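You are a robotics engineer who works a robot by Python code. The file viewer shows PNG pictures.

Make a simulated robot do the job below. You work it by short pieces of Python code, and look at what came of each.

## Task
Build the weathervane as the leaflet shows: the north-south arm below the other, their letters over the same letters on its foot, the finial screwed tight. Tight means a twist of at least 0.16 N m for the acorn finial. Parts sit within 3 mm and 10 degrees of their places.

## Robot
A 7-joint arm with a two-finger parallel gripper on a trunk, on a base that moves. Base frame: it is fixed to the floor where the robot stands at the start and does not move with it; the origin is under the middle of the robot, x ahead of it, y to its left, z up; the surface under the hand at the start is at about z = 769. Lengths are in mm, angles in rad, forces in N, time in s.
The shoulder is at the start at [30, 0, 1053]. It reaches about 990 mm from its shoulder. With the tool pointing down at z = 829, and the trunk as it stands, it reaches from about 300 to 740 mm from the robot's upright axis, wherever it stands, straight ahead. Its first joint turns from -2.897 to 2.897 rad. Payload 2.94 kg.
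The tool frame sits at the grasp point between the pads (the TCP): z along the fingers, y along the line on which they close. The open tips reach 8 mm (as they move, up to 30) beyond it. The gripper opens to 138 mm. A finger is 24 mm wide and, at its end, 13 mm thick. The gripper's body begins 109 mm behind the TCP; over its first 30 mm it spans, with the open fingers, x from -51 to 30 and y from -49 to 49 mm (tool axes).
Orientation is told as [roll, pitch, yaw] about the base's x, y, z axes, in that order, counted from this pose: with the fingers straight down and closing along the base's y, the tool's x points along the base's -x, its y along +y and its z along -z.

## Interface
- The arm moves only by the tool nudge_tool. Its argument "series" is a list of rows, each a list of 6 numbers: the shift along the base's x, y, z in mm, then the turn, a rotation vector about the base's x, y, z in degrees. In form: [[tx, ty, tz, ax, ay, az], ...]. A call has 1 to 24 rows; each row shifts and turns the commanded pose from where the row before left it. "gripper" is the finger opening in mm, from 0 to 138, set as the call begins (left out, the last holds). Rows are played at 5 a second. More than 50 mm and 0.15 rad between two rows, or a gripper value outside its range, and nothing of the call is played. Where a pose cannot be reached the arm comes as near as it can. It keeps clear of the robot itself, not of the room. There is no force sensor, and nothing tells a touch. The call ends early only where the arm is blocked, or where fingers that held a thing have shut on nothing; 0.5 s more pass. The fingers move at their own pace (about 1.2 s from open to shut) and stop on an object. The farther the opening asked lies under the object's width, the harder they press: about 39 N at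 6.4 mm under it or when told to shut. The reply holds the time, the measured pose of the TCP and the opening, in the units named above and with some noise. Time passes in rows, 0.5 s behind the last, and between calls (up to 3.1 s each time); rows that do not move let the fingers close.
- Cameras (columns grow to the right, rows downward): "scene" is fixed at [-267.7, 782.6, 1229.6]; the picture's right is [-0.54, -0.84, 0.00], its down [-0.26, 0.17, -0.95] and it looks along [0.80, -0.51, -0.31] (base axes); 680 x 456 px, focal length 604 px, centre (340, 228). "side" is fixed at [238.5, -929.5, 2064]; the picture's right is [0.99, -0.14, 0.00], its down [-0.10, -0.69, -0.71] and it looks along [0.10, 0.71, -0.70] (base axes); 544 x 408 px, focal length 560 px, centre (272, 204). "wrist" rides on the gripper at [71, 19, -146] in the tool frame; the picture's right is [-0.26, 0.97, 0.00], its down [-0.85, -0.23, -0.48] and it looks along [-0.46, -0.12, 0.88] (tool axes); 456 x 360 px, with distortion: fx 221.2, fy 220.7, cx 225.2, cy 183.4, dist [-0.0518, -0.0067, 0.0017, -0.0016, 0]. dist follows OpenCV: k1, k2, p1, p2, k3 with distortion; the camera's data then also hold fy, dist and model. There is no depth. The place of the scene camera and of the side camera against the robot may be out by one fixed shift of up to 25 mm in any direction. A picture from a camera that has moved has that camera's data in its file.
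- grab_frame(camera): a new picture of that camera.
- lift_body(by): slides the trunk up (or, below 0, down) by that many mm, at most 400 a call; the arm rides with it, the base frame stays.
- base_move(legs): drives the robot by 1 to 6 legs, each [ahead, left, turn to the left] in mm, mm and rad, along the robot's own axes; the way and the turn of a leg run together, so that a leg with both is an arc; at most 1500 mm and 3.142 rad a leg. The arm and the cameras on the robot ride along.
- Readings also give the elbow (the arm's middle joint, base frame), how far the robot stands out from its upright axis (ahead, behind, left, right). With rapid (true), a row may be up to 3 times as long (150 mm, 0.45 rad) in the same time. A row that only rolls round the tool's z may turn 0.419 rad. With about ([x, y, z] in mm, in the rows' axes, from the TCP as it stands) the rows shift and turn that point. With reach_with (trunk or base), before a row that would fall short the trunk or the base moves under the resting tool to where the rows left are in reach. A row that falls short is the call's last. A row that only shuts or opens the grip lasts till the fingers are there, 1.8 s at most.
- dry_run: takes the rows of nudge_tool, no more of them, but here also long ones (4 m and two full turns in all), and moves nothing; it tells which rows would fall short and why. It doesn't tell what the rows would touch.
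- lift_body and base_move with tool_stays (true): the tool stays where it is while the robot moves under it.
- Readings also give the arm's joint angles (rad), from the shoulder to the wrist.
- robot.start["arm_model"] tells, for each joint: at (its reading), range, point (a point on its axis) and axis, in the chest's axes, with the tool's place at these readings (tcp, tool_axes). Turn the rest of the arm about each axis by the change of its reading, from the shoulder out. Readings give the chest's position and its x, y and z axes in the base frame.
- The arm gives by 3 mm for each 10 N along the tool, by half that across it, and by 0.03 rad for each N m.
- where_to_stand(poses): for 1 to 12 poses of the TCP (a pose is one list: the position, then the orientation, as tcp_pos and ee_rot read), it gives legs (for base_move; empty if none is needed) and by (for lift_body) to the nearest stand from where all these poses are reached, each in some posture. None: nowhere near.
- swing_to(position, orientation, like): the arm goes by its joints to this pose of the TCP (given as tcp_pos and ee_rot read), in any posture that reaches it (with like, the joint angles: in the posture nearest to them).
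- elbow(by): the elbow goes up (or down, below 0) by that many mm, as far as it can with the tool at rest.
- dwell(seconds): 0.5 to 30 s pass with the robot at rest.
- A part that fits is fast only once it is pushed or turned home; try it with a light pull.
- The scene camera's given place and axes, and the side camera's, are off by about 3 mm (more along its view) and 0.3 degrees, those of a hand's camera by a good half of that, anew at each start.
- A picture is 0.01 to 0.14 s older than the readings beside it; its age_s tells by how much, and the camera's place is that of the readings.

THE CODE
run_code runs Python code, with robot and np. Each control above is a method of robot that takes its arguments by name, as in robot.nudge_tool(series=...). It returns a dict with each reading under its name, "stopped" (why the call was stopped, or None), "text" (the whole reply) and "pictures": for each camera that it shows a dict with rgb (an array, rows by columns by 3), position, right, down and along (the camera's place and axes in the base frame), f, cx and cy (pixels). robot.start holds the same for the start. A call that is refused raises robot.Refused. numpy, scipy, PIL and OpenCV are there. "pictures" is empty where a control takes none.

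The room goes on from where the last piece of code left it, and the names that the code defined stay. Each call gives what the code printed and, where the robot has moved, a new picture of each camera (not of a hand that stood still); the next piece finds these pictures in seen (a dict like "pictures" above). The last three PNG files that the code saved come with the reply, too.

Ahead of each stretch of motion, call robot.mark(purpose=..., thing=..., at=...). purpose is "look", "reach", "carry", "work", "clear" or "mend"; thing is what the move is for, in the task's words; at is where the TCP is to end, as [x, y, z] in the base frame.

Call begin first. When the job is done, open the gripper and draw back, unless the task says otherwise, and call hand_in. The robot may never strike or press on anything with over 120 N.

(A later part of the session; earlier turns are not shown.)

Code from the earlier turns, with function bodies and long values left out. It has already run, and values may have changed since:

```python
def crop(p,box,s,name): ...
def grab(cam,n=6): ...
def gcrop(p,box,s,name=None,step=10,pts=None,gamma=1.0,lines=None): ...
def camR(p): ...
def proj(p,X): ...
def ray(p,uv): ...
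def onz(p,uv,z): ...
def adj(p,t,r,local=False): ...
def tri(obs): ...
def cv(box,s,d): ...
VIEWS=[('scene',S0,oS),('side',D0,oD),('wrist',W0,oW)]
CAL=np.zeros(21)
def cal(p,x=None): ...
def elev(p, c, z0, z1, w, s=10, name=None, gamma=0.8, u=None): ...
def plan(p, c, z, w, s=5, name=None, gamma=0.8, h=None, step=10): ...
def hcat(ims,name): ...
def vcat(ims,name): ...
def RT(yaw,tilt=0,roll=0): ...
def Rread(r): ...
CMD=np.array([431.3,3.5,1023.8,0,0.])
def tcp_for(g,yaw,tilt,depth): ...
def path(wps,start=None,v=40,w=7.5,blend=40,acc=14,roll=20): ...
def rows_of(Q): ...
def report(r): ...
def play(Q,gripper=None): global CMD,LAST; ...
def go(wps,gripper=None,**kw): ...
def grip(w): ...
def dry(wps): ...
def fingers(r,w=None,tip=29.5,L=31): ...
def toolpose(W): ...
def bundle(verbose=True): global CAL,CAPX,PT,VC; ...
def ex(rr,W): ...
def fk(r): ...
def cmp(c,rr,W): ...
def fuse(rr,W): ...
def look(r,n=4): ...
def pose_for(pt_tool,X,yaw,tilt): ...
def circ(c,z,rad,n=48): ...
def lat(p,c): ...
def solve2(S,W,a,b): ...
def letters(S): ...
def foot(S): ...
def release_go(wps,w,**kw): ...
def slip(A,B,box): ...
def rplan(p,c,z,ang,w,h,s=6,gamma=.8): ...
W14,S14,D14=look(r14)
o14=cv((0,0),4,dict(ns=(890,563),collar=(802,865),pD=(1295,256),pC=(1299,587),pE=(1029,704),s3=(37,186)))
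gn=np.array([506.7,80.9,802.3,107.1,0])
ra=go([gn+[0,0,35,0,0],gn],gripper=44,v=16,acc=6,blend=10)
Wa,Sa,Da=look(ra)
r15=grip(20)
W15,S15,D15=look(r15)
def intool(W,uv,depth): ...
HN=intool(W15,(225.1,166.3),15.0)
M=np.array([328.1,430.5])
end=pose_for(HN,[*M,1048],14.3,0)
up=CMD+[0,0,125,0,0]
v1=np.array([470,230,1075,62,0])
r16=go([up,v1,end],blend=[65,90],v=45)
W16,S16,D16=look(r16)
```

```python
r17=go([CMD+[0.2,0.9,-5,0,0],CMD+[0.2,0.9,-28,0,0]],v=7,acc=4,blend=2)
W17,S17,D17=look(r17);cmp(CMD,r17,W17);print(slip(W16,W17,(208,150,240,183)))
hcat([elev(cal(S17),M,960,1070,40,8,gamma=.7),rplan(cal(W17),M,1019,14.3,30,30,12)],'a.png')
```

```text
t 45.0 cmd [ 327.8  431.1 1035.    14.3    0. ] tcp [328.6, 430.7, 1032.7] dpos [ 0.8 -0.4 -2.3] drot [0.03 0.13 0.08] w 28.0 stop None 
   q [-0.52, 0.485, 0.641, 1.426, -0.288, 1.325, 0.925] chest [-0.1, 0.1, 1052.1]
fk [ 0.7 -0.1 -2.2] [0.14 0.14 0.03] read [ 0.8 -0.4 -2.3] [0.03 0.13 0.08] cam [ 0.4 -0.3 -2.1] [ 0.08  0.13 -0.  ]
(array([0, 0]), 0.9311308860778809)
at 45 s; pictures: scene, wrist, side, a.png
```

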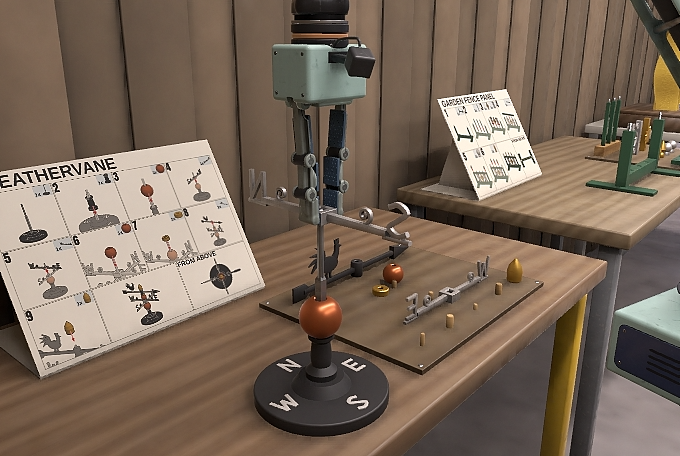

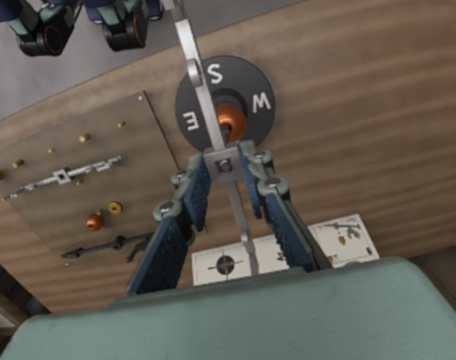

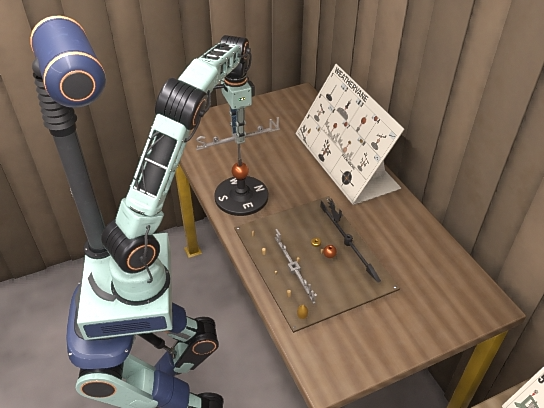

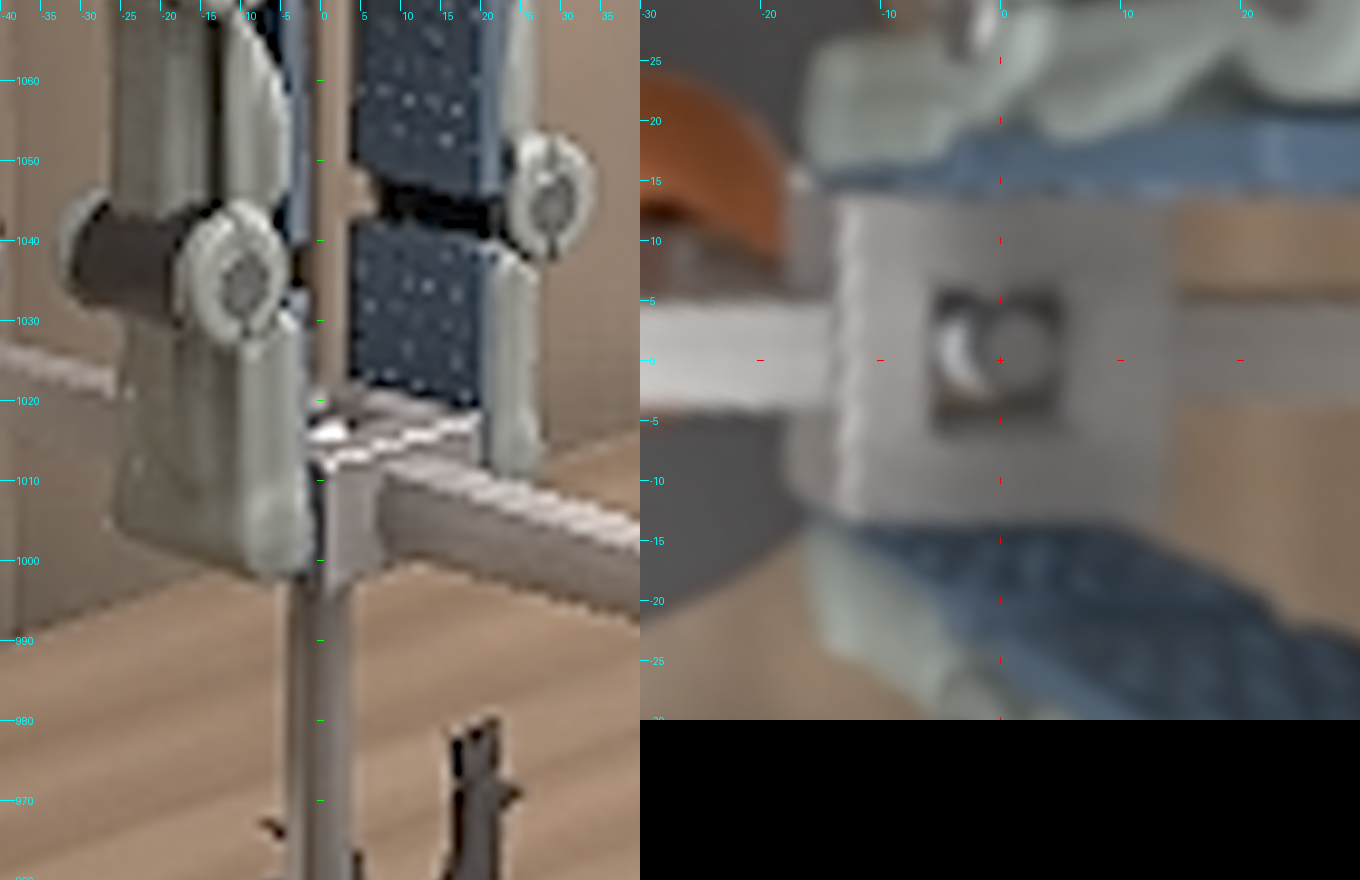

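```python
def down(z,dxy=(0,0),v=14,slow=18,vs=5):
    # straight down, with the last stretch slow
    a=CMD.copy();H=a[2]-z;st=[];rem=H;k=0
    while rem>1e-6:
        s=min(v,4*(k+1),vs if rem<=slow+vs else max(vs,(rem-slow)*.55),rem);st.append(s);rem-=s;k+=1
    c=np.cumsum(st)
    return play(np.vstack([a]+[a+[dxy[0]*min(1,x/4),dxy[1]*min(1,x/4),-x,0,0] for x in c]))
r18=down(952,(0,0.6))
W18,S18,D18=look(r18);cmp(CMD,r18,W18);foot(S18)
e=W18['fused'][0]-CMD[:3];sl=slip(W17,W18,(183,55,205,90));print(e,sl)
ims=[elev(cal(S18),M,860,990,40,7,gamma=.7)]
if e[2]<1.5 and np.abs(sl[0]).max()<=1:
    r19=down(934,v=6)
    W19,S19,D19=look(r19);cmp(CMD,r19,W19);foot(S19);print(slip(W17,W19,(183,55,205,90)))
    ims+=[elev(cal(S19),M,860,990,40,7,gamma=.7)]
hcat(ims,'a.png')
```

```text
t 47.5 cmd [327.8 431.7 952.   14.3   0. ] tcp [328.2, 431.8, 952.1] dpos [0.4 0.1 0.1] drot [0.03 0.13 0.08] w 28.0 stop None 
   q [-0.539, 0.553, 0.6, 1.564, -0.332, 1.129, 0.962] chest [-0.1, 0.1, 1052.1]
fk [ 0.5  0.  -0.9] [0.03 0.11 0.07] read [0.4 0.1 0.1] [0.03 0.13 0.08] cam [ 0.2  0.2 -0.6] [0.   0.17 0.04]
foot centre [327.18 431.49] north [14.17 14.4 ]
[ 0.16568732  0.23857917 -0.55925088] (array([0, 0]), 0.966529369354248)
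t 48.5 cmd [327.8 431.7 934.   14.3   0. ] tcp [327.5, 431.8, 933.2] dpos [-0.3  0.1 -0.8] drot [0.03 0.13 0.08] w 28.0 stop None 
   q [-0.546, 0.574, 0.588, 1.587, -0.344, 1.087, 0.972] chest [0.0, 0.2, 1052.1]
fk [ 0.7  0.3 -1.5] [0.04 0.15 0.01] read [-0.3  0.1 -0.8] [0.03 0.13 0.08] cam [ 0.4 -0.  -1.3] [0.03 0.12 0.02]
foot centre [327.15 431.49] north [14.17 14.4 ]
(array([0, 0]), 0.957344114780426)
at 49 s; pictures: scene, wrist, side, a.png
```

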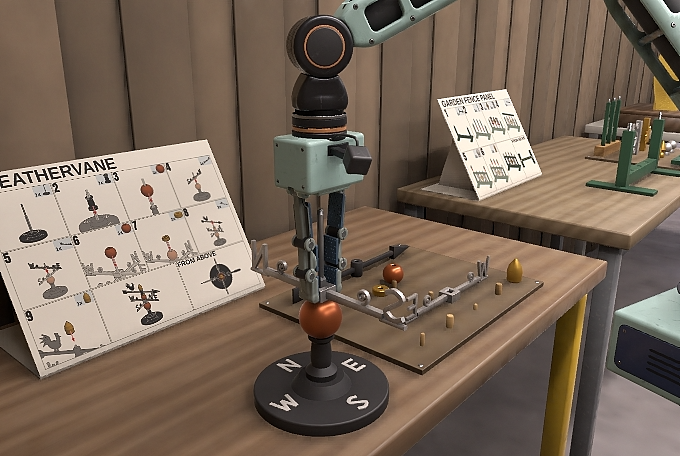

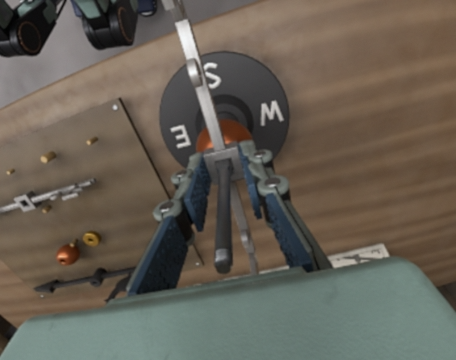

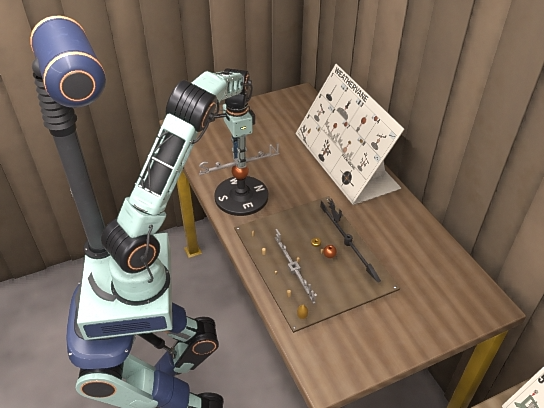

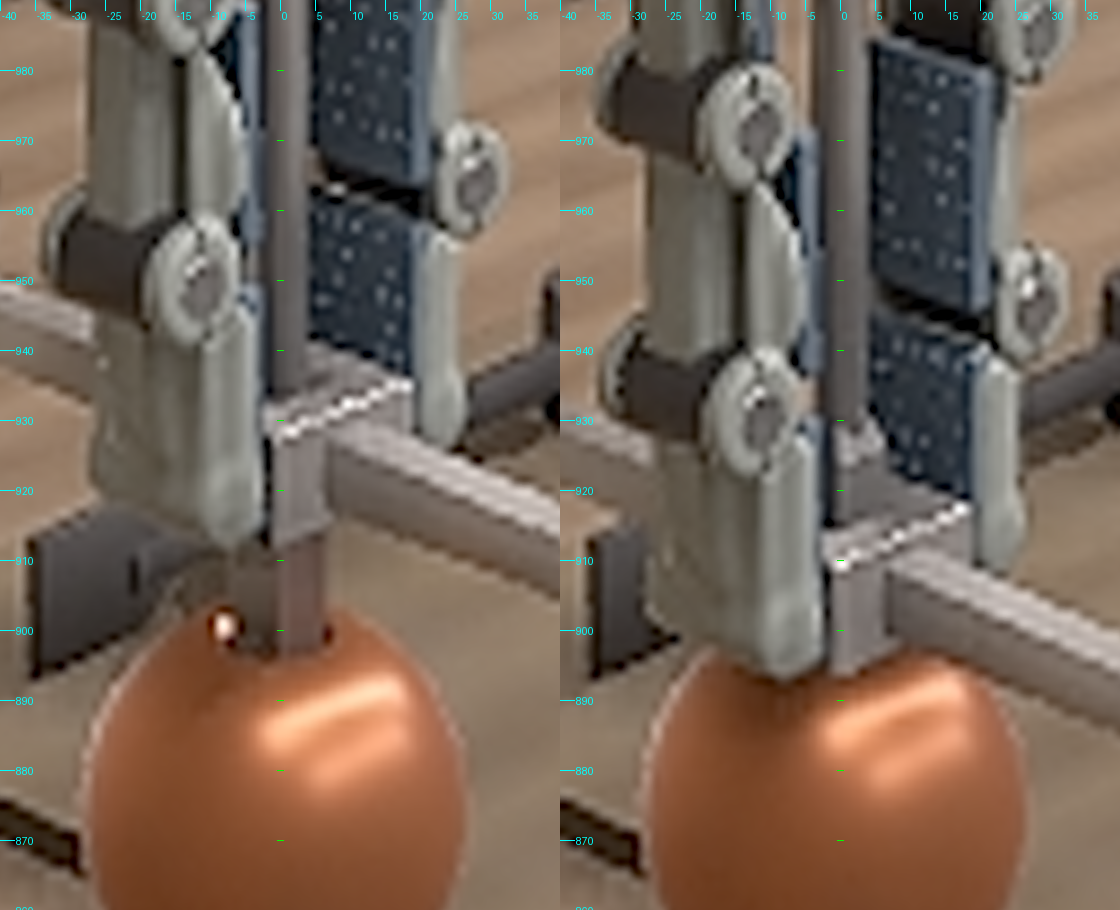

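```python
ge=np.r_[PT['ew'][:2],802.3,-74.6,0]
u=np.array([np.cos(np.radians(14.3)),np.sin(np.radians(14.3))])
w1=CMD+[0,0,35,0,0];w2=CMD+[40*u[0],40*u[1],135,0,0]
w3=np.array([440,170,985,-55,0])
dry([w1,w2,w3,ge+[0,0,58,0,0],ge,ge+[0,0,120,0,0],[450,220,1075,20,0],[*M,1063,104.3,0],[*M,950,104.3,0]])
robot.mark(purpose='clear',thing='north-south arm',at=w2[:3].tolist())
grip(44)
robot.mark(purpose='reach',thing='east-west arm',at=ge[:3].tolist())
r20=go([w1,w2,w3,ge+[0,0,55,0,0]],blend=[20,35,70],v=45)
W20,S20,D20=look(r20);foot(S20);cmp(CMD,r20,W20)
vcat([rplan(cal(W20),PT['ew'],z,105.4,145,35) for z in (778,785.8)],'a.png')
elev(cal(S20),M,860,990,110,6,'b.png',gamma=.7)
```

```text
every row is in reach
t 49.3 cmd [327.8 431.7 934.   14.3   0. ] tcp [327.5, 431.9, 933.3] dpos [-0.3  0.2 -0.7] drot [0.03 0.13 0.08] w 43.5 stop None 
   q [-0.546, 0.574, 0.588, 1.587, -0.344, 1.087, 0.972] chest [-0.1, 0.1, 1052.1]
t 53.3 cmd [448.5  94.4 857.3 -74.6   0. ] tcp [447.8, 93.6, 854.6] dpos [-0.7 -0.8 -2.7] drot [-0.29 -0.02  0.  ] w 43.5 stop None 
   q [-0.063, 0.412, 0.188, 2.028, -0.124, 0.712, 1.632] chest [0.1, 0.7, 1053.4]
foot centre [327.29 431.56] north [14.22 14.41]
fk [-1.5 -1.  -2.4] [-0.34 -0.08 -0.01] read [-0.7 -0.8 -2.7] [-0.29 -0.02  0.  ] cam [-1.5 -1.2 -2.4] [-0.31 -0.04 -0.03]
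at 53 s; pictures: scene, wrist, side, a.png, b.png
```

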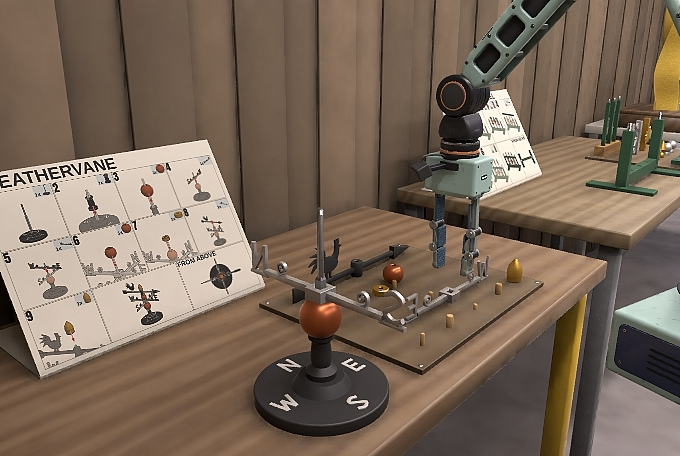

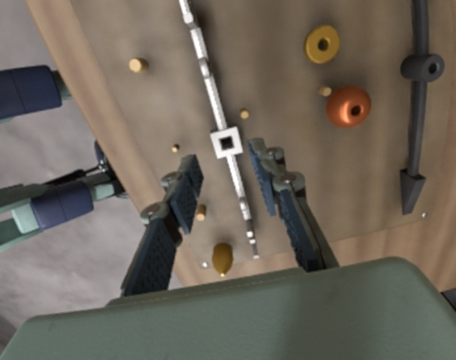

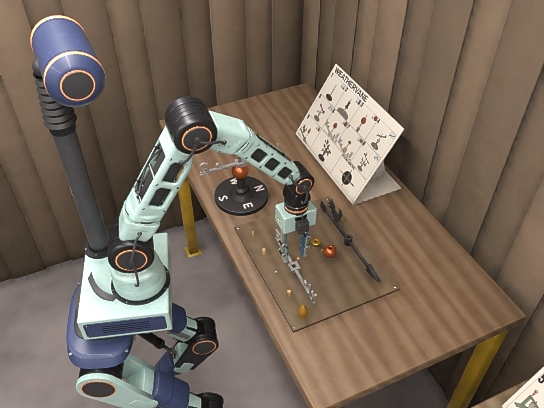

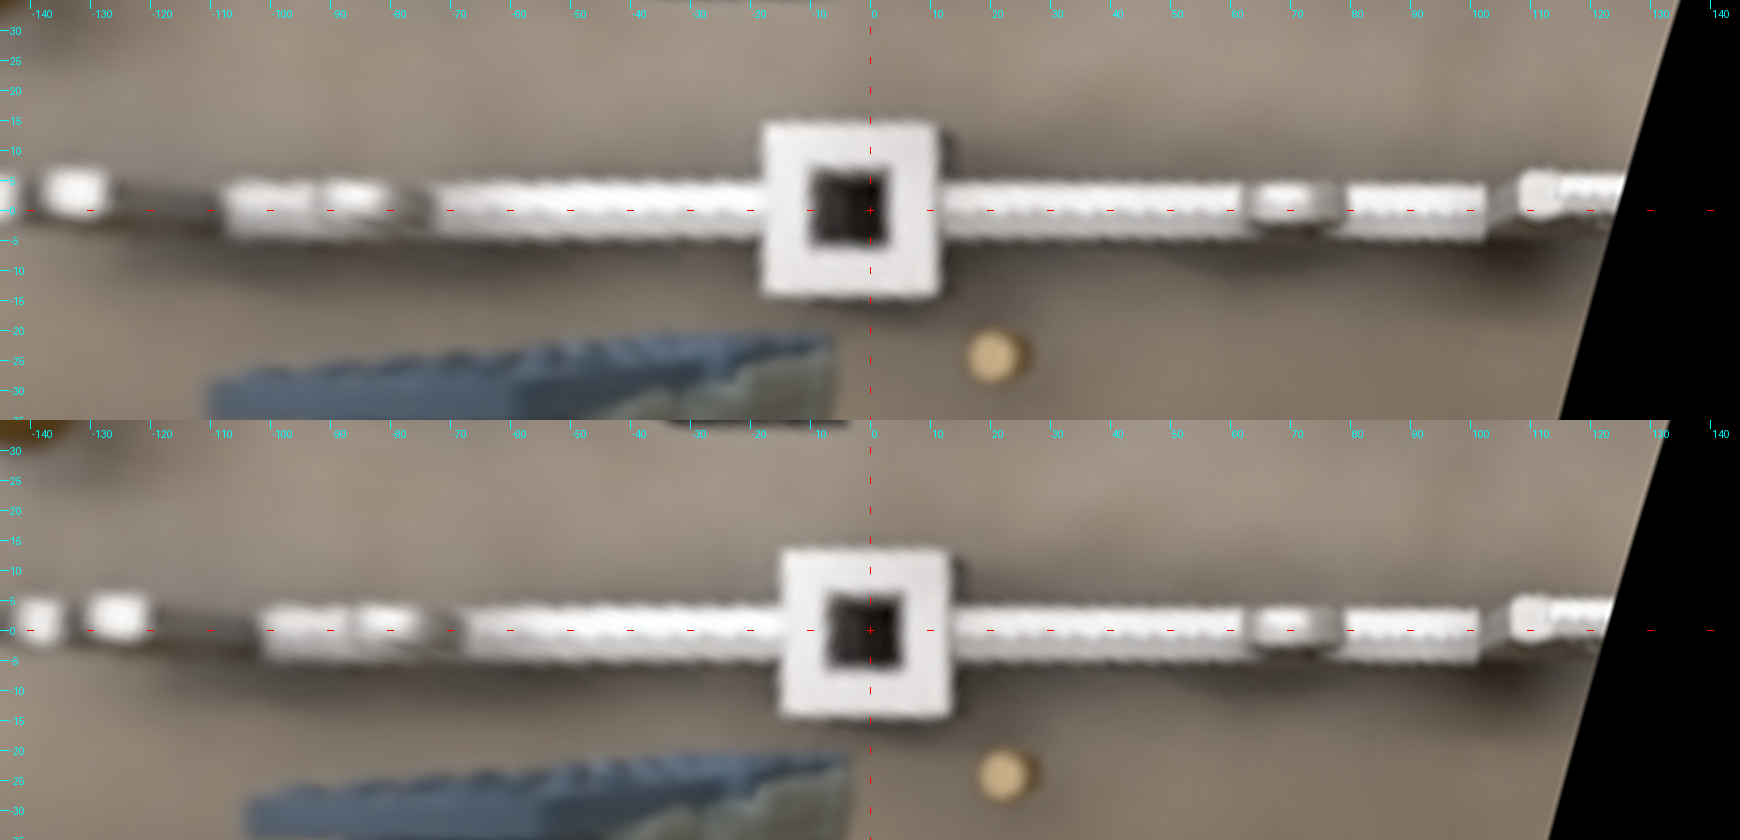

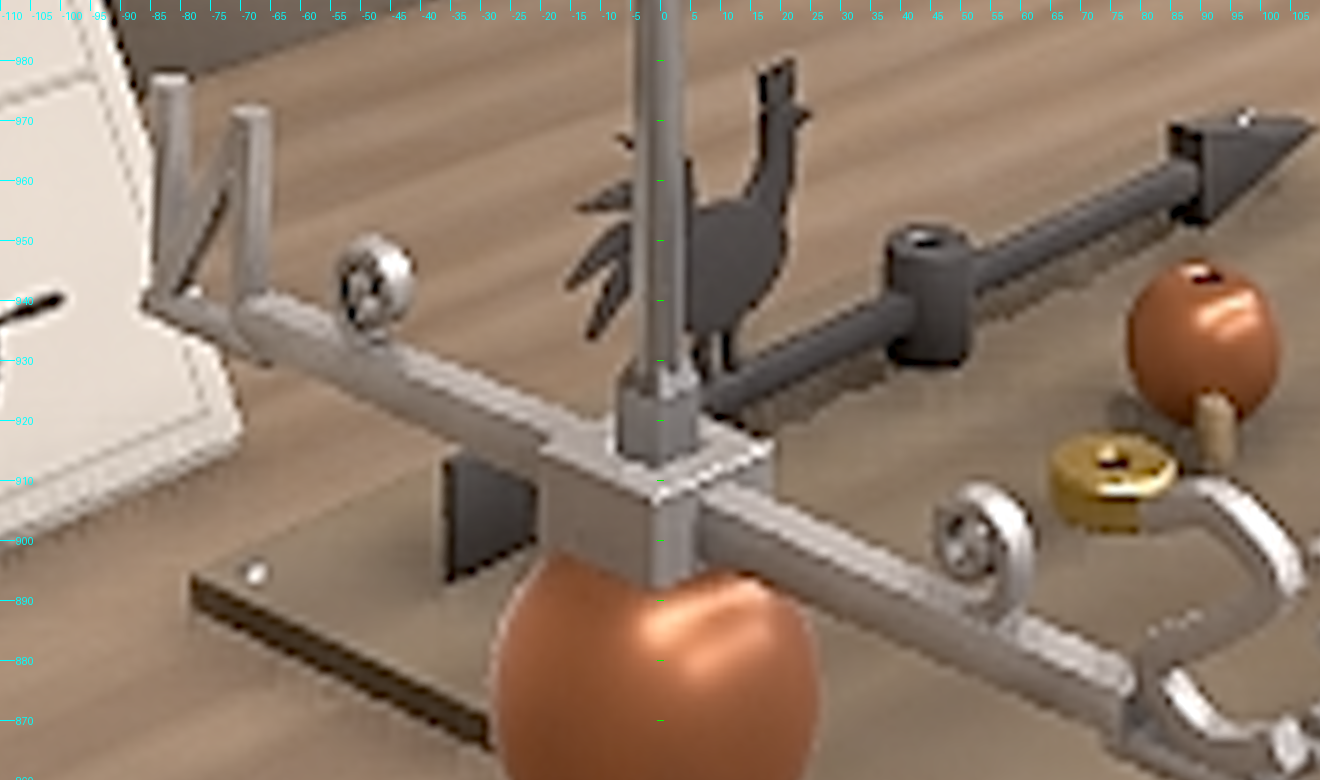

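```python
ge=np.array([449.3,94.2,802.5,-74.6,0])
ra=go([ge],v=20,acc=8)
r21=grip(20)
W21,S21,D21=look(r21);cmp(CMD,r21,W21)
def tplan(W,depth,w=30,h=30,s=12,gamma=.8):
    t,R=W['fused'];c=t+R[:,2]*depth
    return rplan(cal(W),c,c[2],np.degrees(np.arctan2(-R[1,0],-R[0,0])),w,h,s,gamma)
hcat([tplan(W16,15.3),tplan(W21,15.3)],'a.png')
gcrop(W20,(100,0,456,300),4,'b.png',pts=proj(cal(W20),list(PT.values())),step=20)
```

```text
t 54.7 cmd [449.3  94.2 802.5 -74.6   0. ] tcp [449.8, 94.1, 801.5] dpos [ 0.5 -0.1 -1. ] drot [ 0.05 -0.17  0.  ] w 43.5 stop None 
   q [-0.086, 0.529, 0.161, 2.042, -0.147, 0.579, 1.649] chest [0.0, 0.7, 1053.4]
t 55.5 cmd [449.3  94.2 802.5 -74.6   0. ] tcp [450.0, 94.1, 801.3] dpos [ 0.7 -0.1 -1.2] drot [ 0.05 -0.17  0.  ] w 28.0 stop None 
   q [-0.086, 0.529, 0.161, 2.04, -0.147, 0.579, 1.649] chest [0.1, 0.7, 1053.4]
fk [ 0.9  1.3 -0.9] [ 0.09 -0.23  0.08] read [ 0.7 -0.1 -1.2] [ 0.05 -0.17  0.  ] cam [ 0.6  0.2 -1. ] [ 0.08 -0.19  0.01]
at 56 s; pictures: scene, wrist, side, a.png, b.png
```

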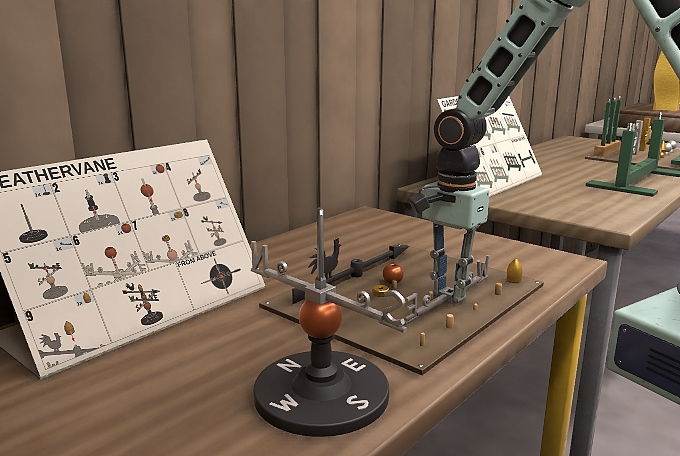

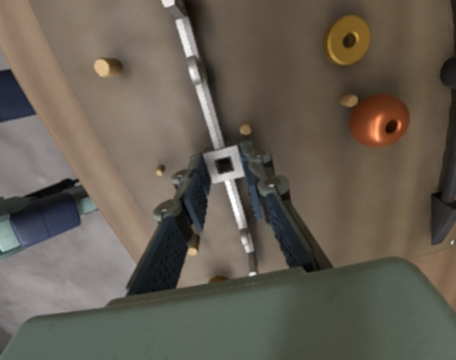

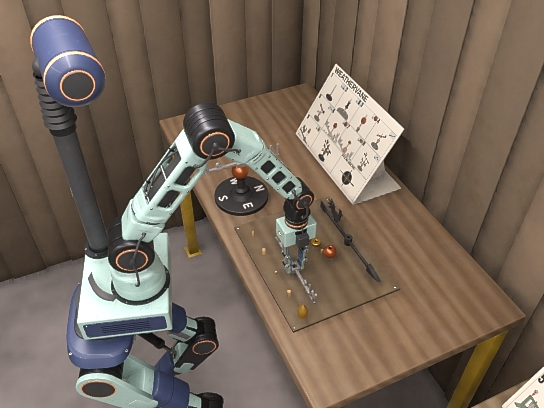

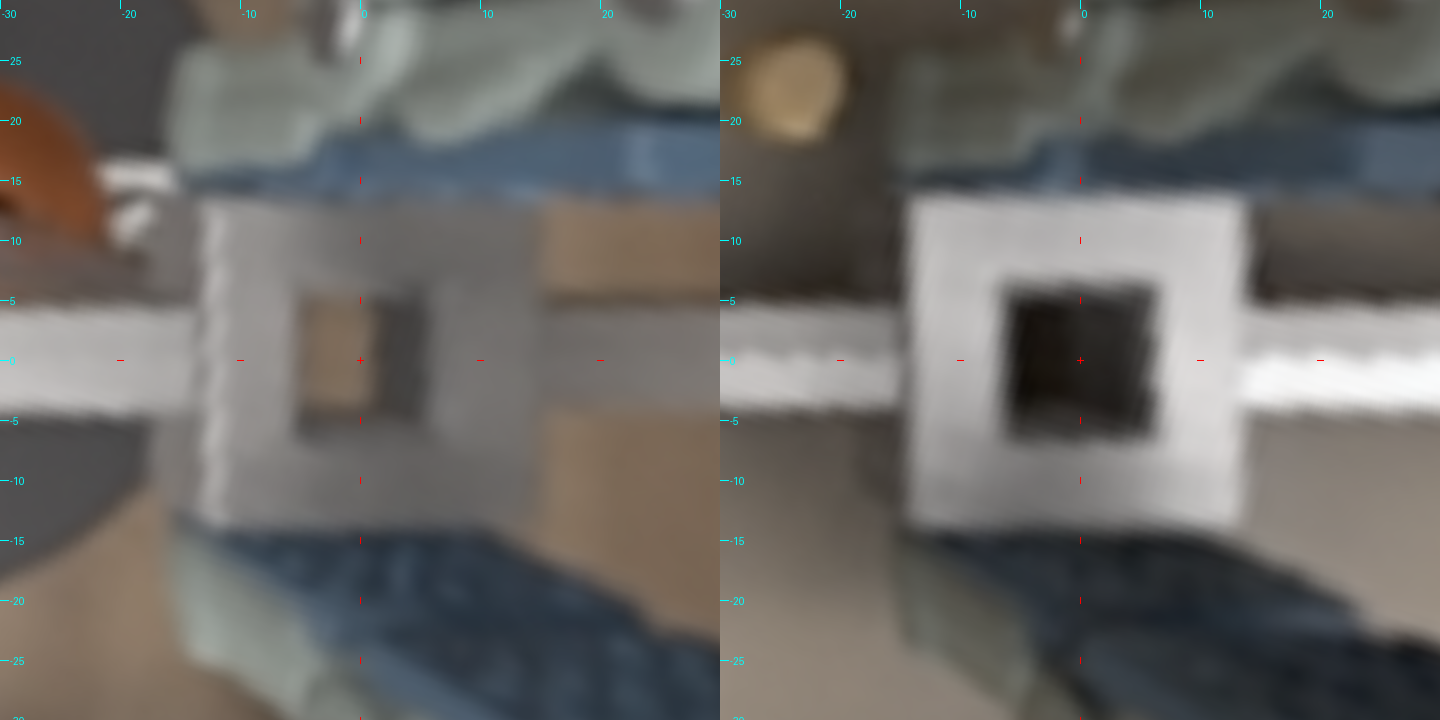

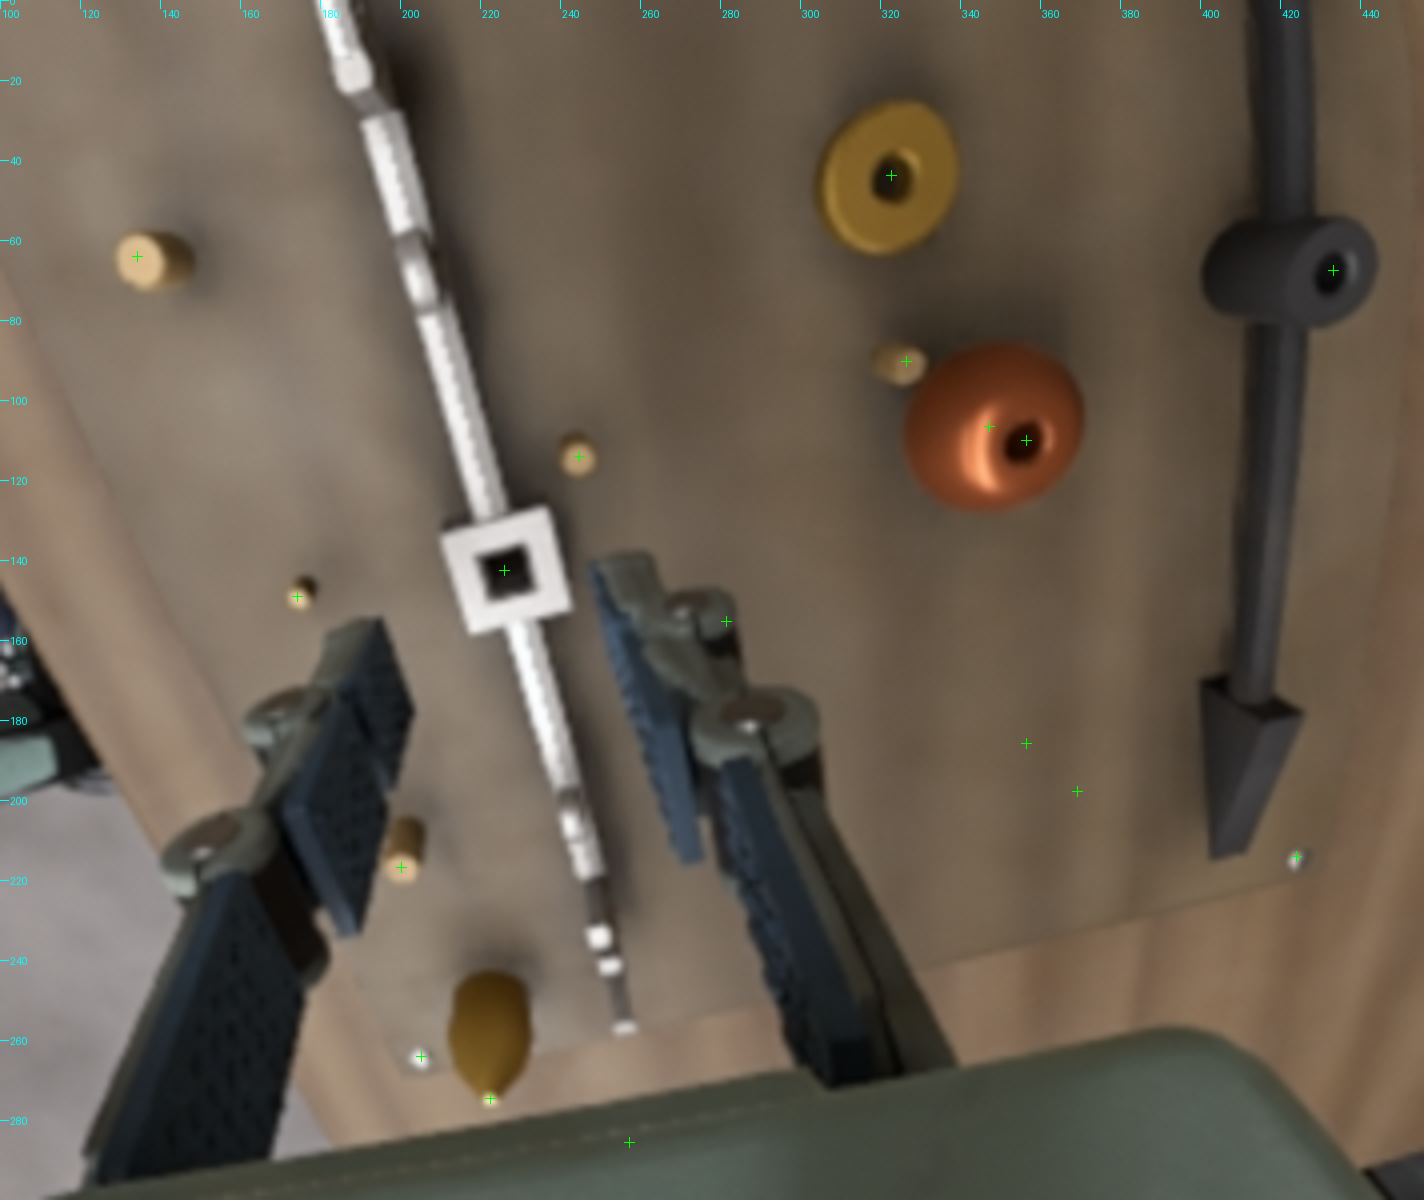

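```python
M=np.array([328.6,431.4]);HE=np.array([0.4,0,15.5])
end=pose_for(HE,[*M,1047.5],104.3,0)
robot.mark(purpose='carry',thing='east-west arm',at=pose_for(HE,[*M,933],104.3,0)[:3].tolist())
up=CMD+[0,0,100,0,0]
v1=np.array([445,215,1075,20,0])
r22=go([up,v1,end],blend=[55,80],v=48,w=8.4,acc=18)
W22,S22,D22=look(r22);cmp(CMD,r22,W22)
hcat([elev(cal(S22),M,980,1090,40,8,gamma=.7),gcrop(W22,(170,100,280,210),8,gamma=.7,pts=proj(cal(W22),[[*M,z] for z in (916.5,1019,1047.5)]))],'a.png')
rplan(cal(W22),M,916.5,104.3,40,40,9).save('b.png')
```

```text
t 60.8 cmd [ 331.5  426.2 1063.3  102.1    0. ] tcp [331.6, 427.0, 1061.4] dpos [ 0.1  0.8 -1.9] drot [-0.01 -0.24 -0.01] w 28.0 stop None 
   q [-0.391, 0.52, 0.855, 1.374, -0.393, 1.417, -0.545] chest [0.0, 0.8, 1052.9]
t 61.5 cmd [ 328.5  431.8 1063.   104.3    0. ] tcp [329.3, 433.1, 1059.8] dpos [ 0.8  1.3 -3.2] drot [-0.01  0.06 -0.02] w 28.0 stop None 
   q [-0.403, 0.534, 0.86, 1.358, -0.4, 1.428, -0.571] chest [0.1, 0.7, 1052.9]
fk [ 1.2  0.8 -2.4] [-0.03  0.02 -0.04] read [ 0.8  1.3 -3.2] [-0.01  0.06 -0.02] cam [ 0.9  0.8 -2.7] [-0.04  0.03 -0.07]
at 61 s; pictures: scene, wrist, side, a.png, b.png
```

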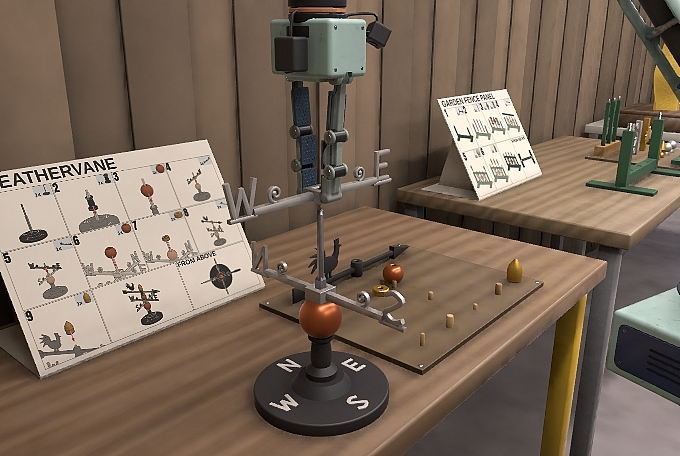

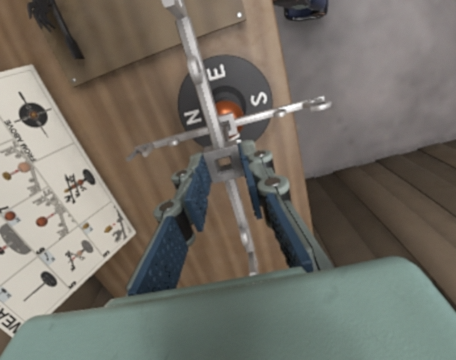

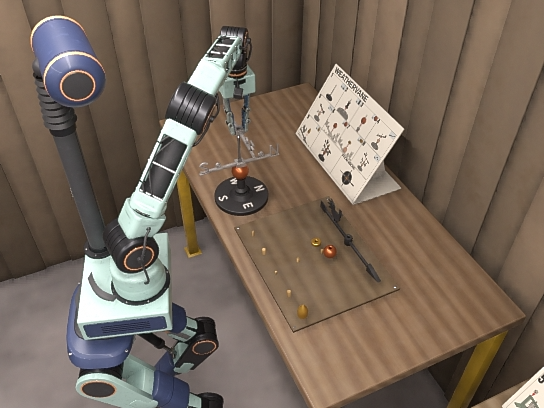

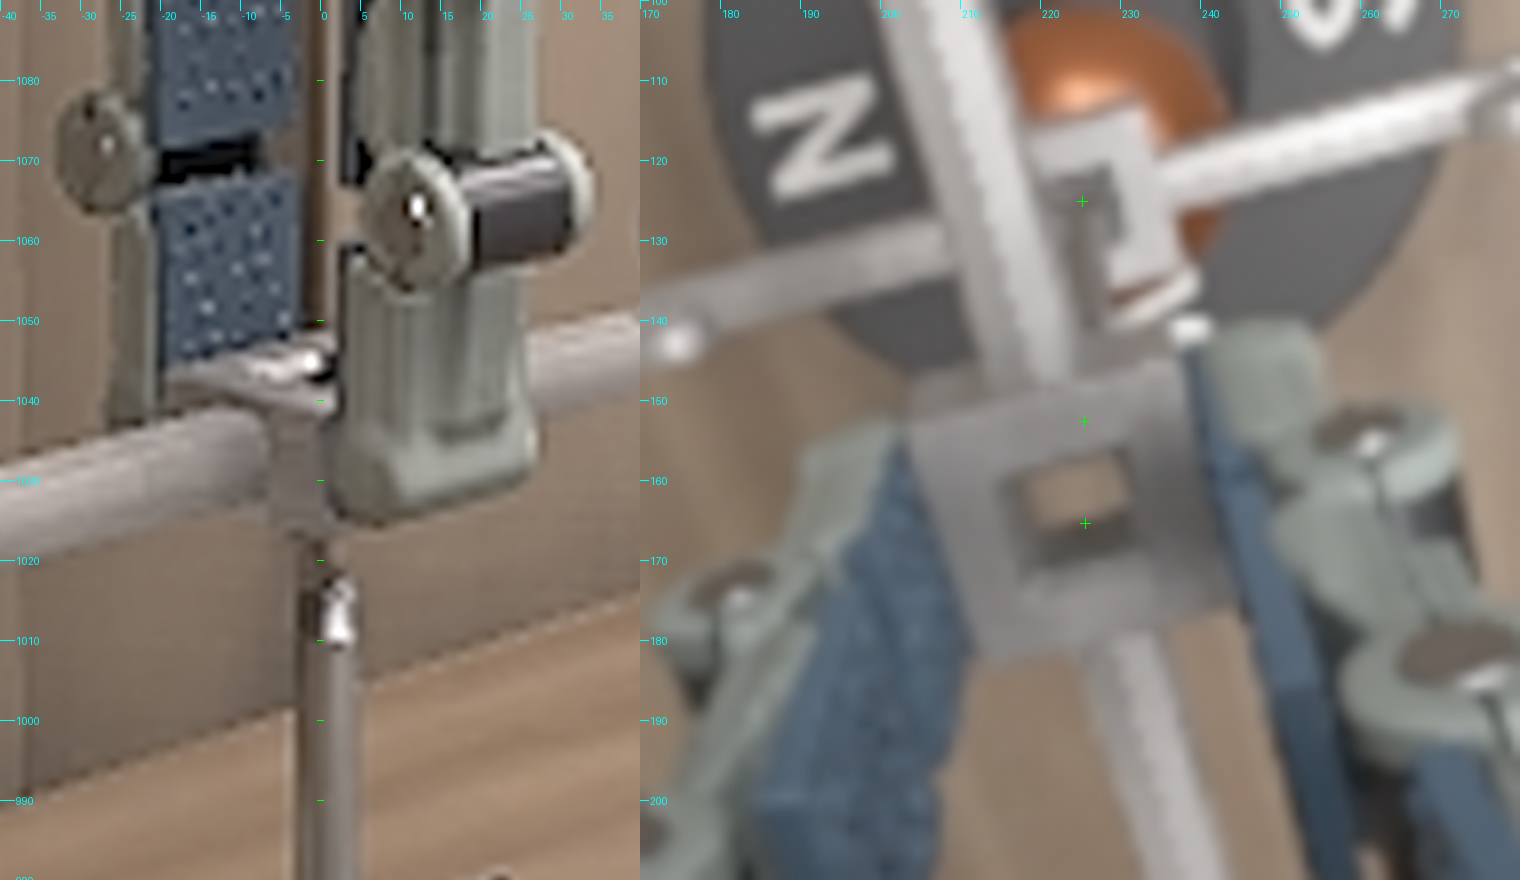

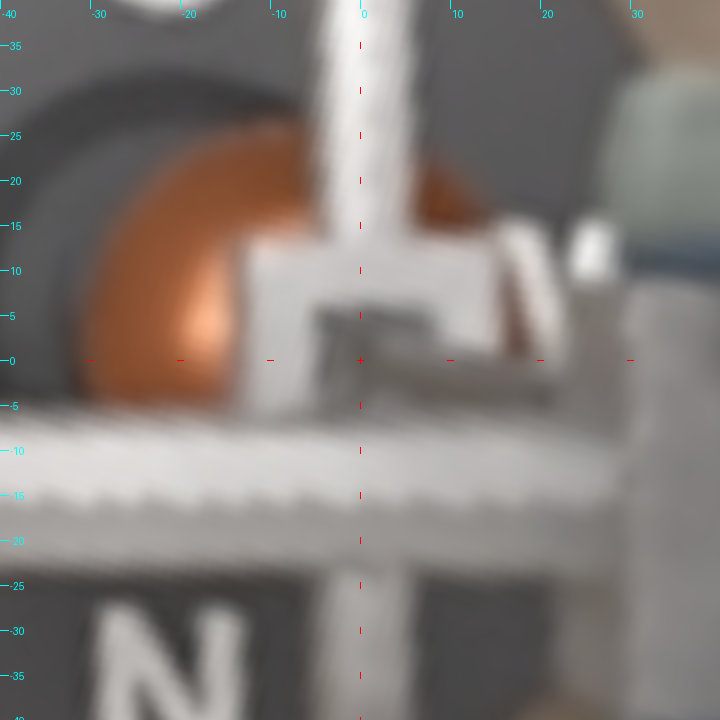

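```python
r23=go([CMD+[0,0.2,-27,0,0]],v=7,acc=4)
W23,S23,D23=look(r23);cmp(CMD,r23,W23);print(slip(W22,W23,(183,55,205,90)))
hcat([elev(cal(S23),M,960,1070,40,8,gamma=.7),tplan(W23,15.5)],'a.png')
```

```text
t 62.9 cmd [ 328.5  432.  1036.   104.3    0. ] tcp [329.2, 432.4, 1033.1] dpos [ 0.7  0.4 -2.9] drot [-0.04  0.17 -0.02] w 28.0 stop None 
   q [-0.382, 0.559, 0.881, 1.417, -0.429, 1.367, -0.545] chest [0.1, 0.8, 1053.3]
fk [ 1.   0.8 -1.9] [-0.04  0.13 -0.08] read [ 0.7  0.4 -2.9] [-0.04  0.17 -0.02] cam [ 0.7  0.7 -2.3] [-0.05  0.14 -0.07]
(array([0, 0]), 0.990664541721344)
at 63 s; pictures: scene, wrist, side, a.png
```

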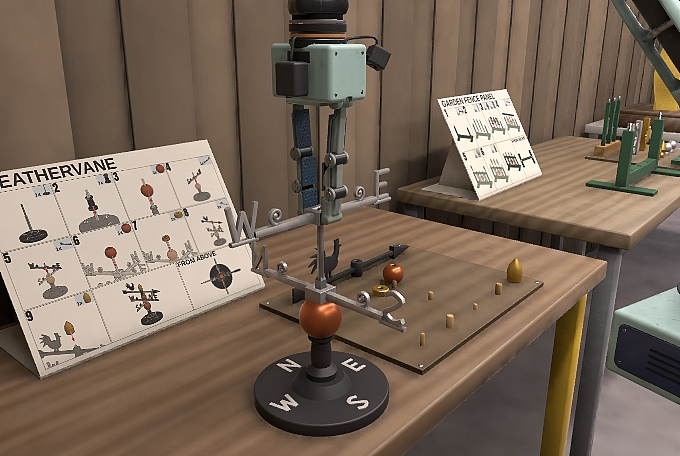

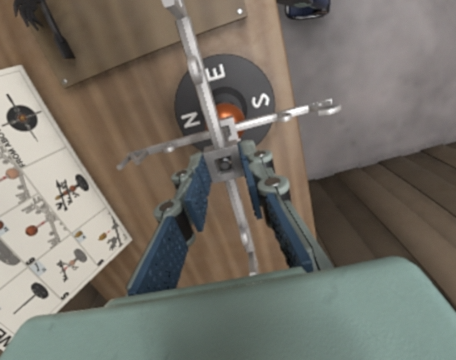

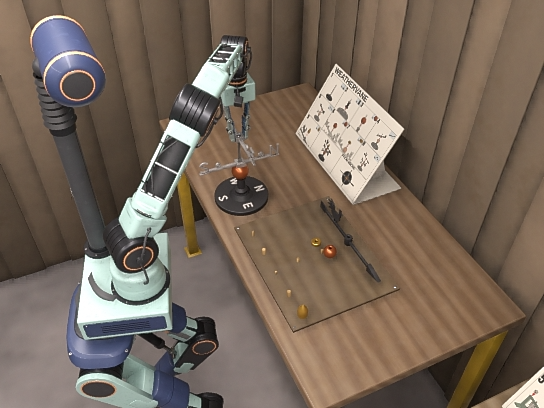

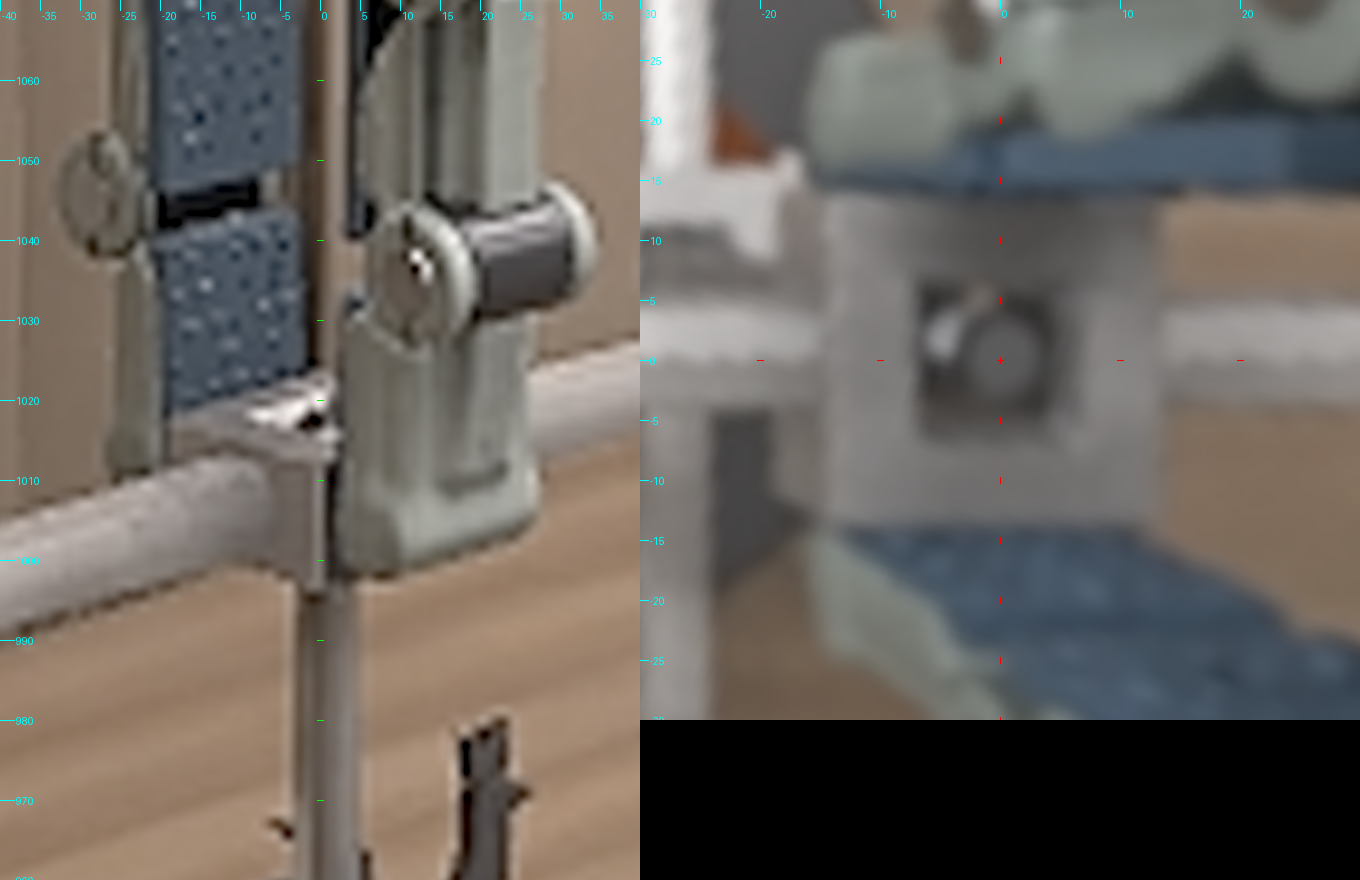

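```python
r24=down(949,(0,0.1),slow=14)
W24,S24,D24=look(r24);cmp(CMD,r24,W24);foot(S24);print(slip(W23,W24,(183,55,205,90)))
hcat([elev(cal(S20),M,860,990,40,7,gamma=.7),elev(cal(S24),M,860,990,40,7,gamma=.7)],'a.png')
```

```text
t 65.3 cmd [328.5 432.1 949.  104.3   0. ] tcp [329.7, 432.5, 947.5] dpos [ 1.2  0.4 -1.5] drot [-0.04  0.17 -0.14] w 28.0 stop None 
   q [-0.401, 0.63, 0.824, 1.564, -0.489, 1.166, -0.494] chest [0.1, 0.6, 1053.3]
fk [ 0.4  1.3 -0.9] [-0.05  0.05 -0.03] read [ 1.2  0.4 -1.5] [-0.04  0.17 -0.14] cam [ 0.5  1.2 -1.1] [-0.04  0.09 -0.06]
foot centre [327.33 431.54] north [14.18 14.35]
(array([0, 0]), 0.9831424355506897)
at 65 s; pictures: scene, wrist, side, a.png
```

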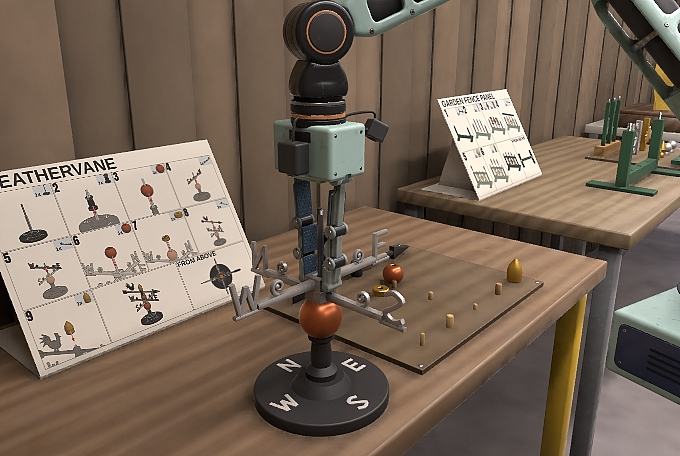

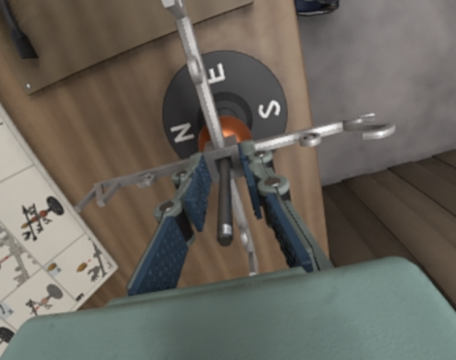

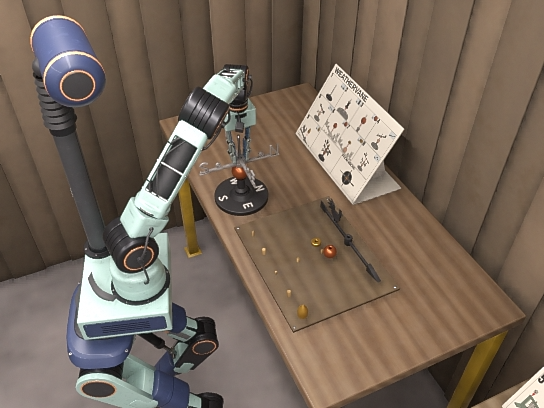

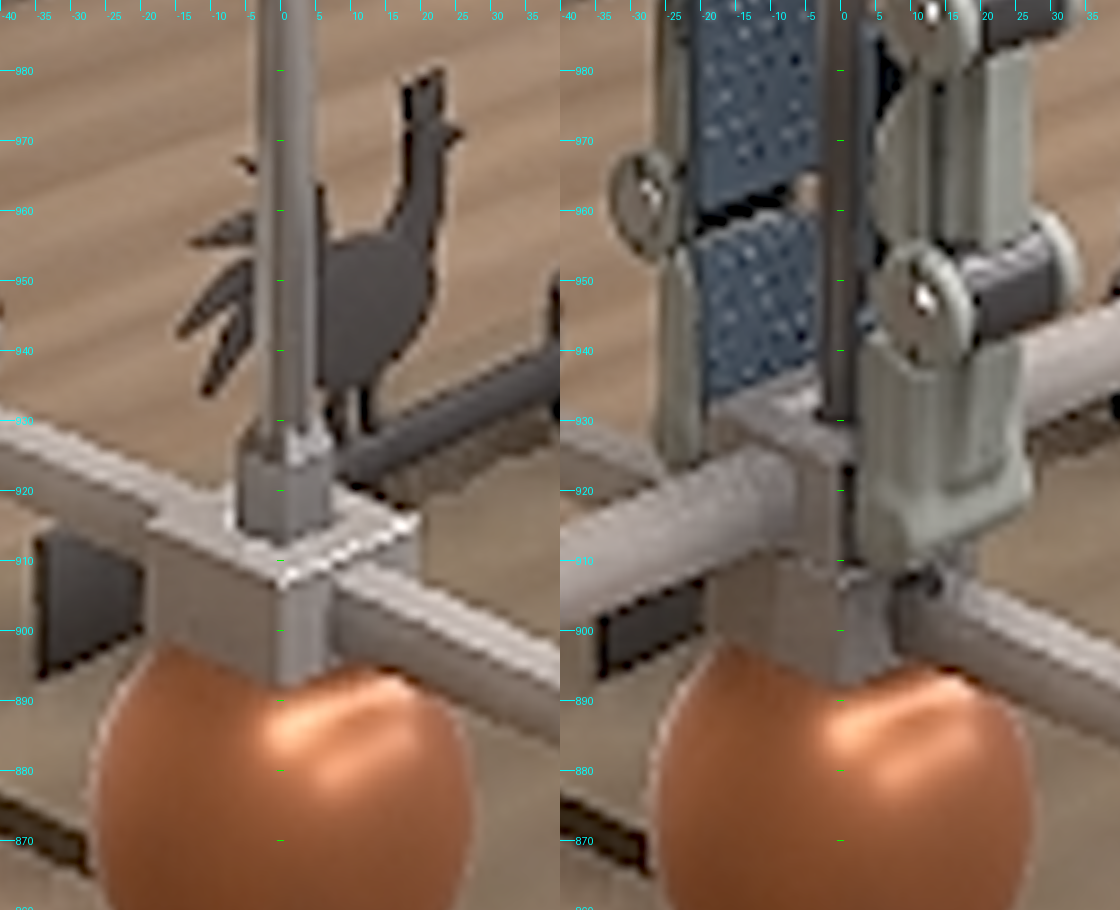

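```python
o20=cv((100,0),4,dict(ew=(507,571),collar=(892,178),pB=(140,261),pC=(299,598),pE=(578,459),pD=(402,868),pF=(907,365),s2=(421,1059),s3=(1297,859),fin=(490,1099),smallh=(1026,443),arrow=(1334,272)))
VIEWS.append(('wrist',W20,o20));bundle(False);print(CAL.round(2));print({k:PT[k].round(1) for k in ['small','smallh','collar','arrow','fin','msh','s1']})
gs=np.r_[PT['smallh'][:2],805.5,120,0]
u=np.array([np.cos(np.radians(-75.7)),np.sin(np.radians(-75.7))])
w1=CMD+[0,0,45,0,0];w2=CMD+[70*u[0],70*u[1],90,0,0]
w3=np.array([505,195,985,118,0])
robot.mark(purpose='clear',thing='east-west arm',at=w2[:3].tolist())
grip(56)
robot.mark(purpose='reach',thing='small copper ball',at=gs[:3].tolist())
r25=go([w1,w2,w3,gs+[0,0,55,0,0]],blend=[25,30,70],v=45)
W25,S25,D25=look(r25);foot(S25);cmp(CMD,r25,W25)
hcat([rplan(cal(W25),PT['smallh'],z,120,35,35,10) for z in (787.9,805)],'a.png')
elev(cal(S25),M,860,990,110,6,'b.png',gamma=.7)
```

```text
[-4.04  3.5  -9.66 -1.82  1.51 -0.63  0.22 -0.06 -0.15  1.47 -1.21 -0.11  0.02  0.08 -0.25  0.37  2.15  0.26 -0.03 -0.02 -0.01]
{'small': array([563. , 132.1, 787.7]), 'smallh': array([563. , 131.9, 804.8]), 'collar': array([532. , 183.6, 781.4]), 'arrow': array([628.6, 171.2, 799.4]), 'fin': array([445. , -67.4, 814.9]), 'msh': array([328.5, 430.2, 926.2]), 's1': array([302.1, 281. , 768.8])}
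t 66.1 cmd [328.5 432.1 949.  104.3   0. ] tcp [328.7, 432.6, 947.6] dpos [ 0.2  0.5 -1.4] drot [-0.01  0.06 -0.14] w 55.5 stop None 
   q [-0.401, 0.632, 0.824, 1.566, -0.49, 1.162, -0.492] chest [0.1, 0.7, 1053.3]
t 69.6 cmd [563.  131.9 860.5 120.    0. ] tcp [563.9, 131.8, 858.8] dpos [ 0.9 -0.1 -1.7] drot [-0.19  0.09  0.21] w 55.5 stop None 
   q [0.251, 0.806, 0.75, 1.545, -0.613, 1.038, -1.431] chest [0.0, 0.7, 1053.9]
foot centre [327.11 431.72] north [14.24 14.4 ]
fk [ 1.9  0.2 -1.7] [-0.26 -0.03  0.13] read [ 0.9 -0.1 -1.7] [-0.19  0.09  0.21] cam [ 1.3 -0.2 -1.7] [-0.24  0.02  0.14]
at 70 s; pictures: scene, wrist, side, a.png, b.png
```

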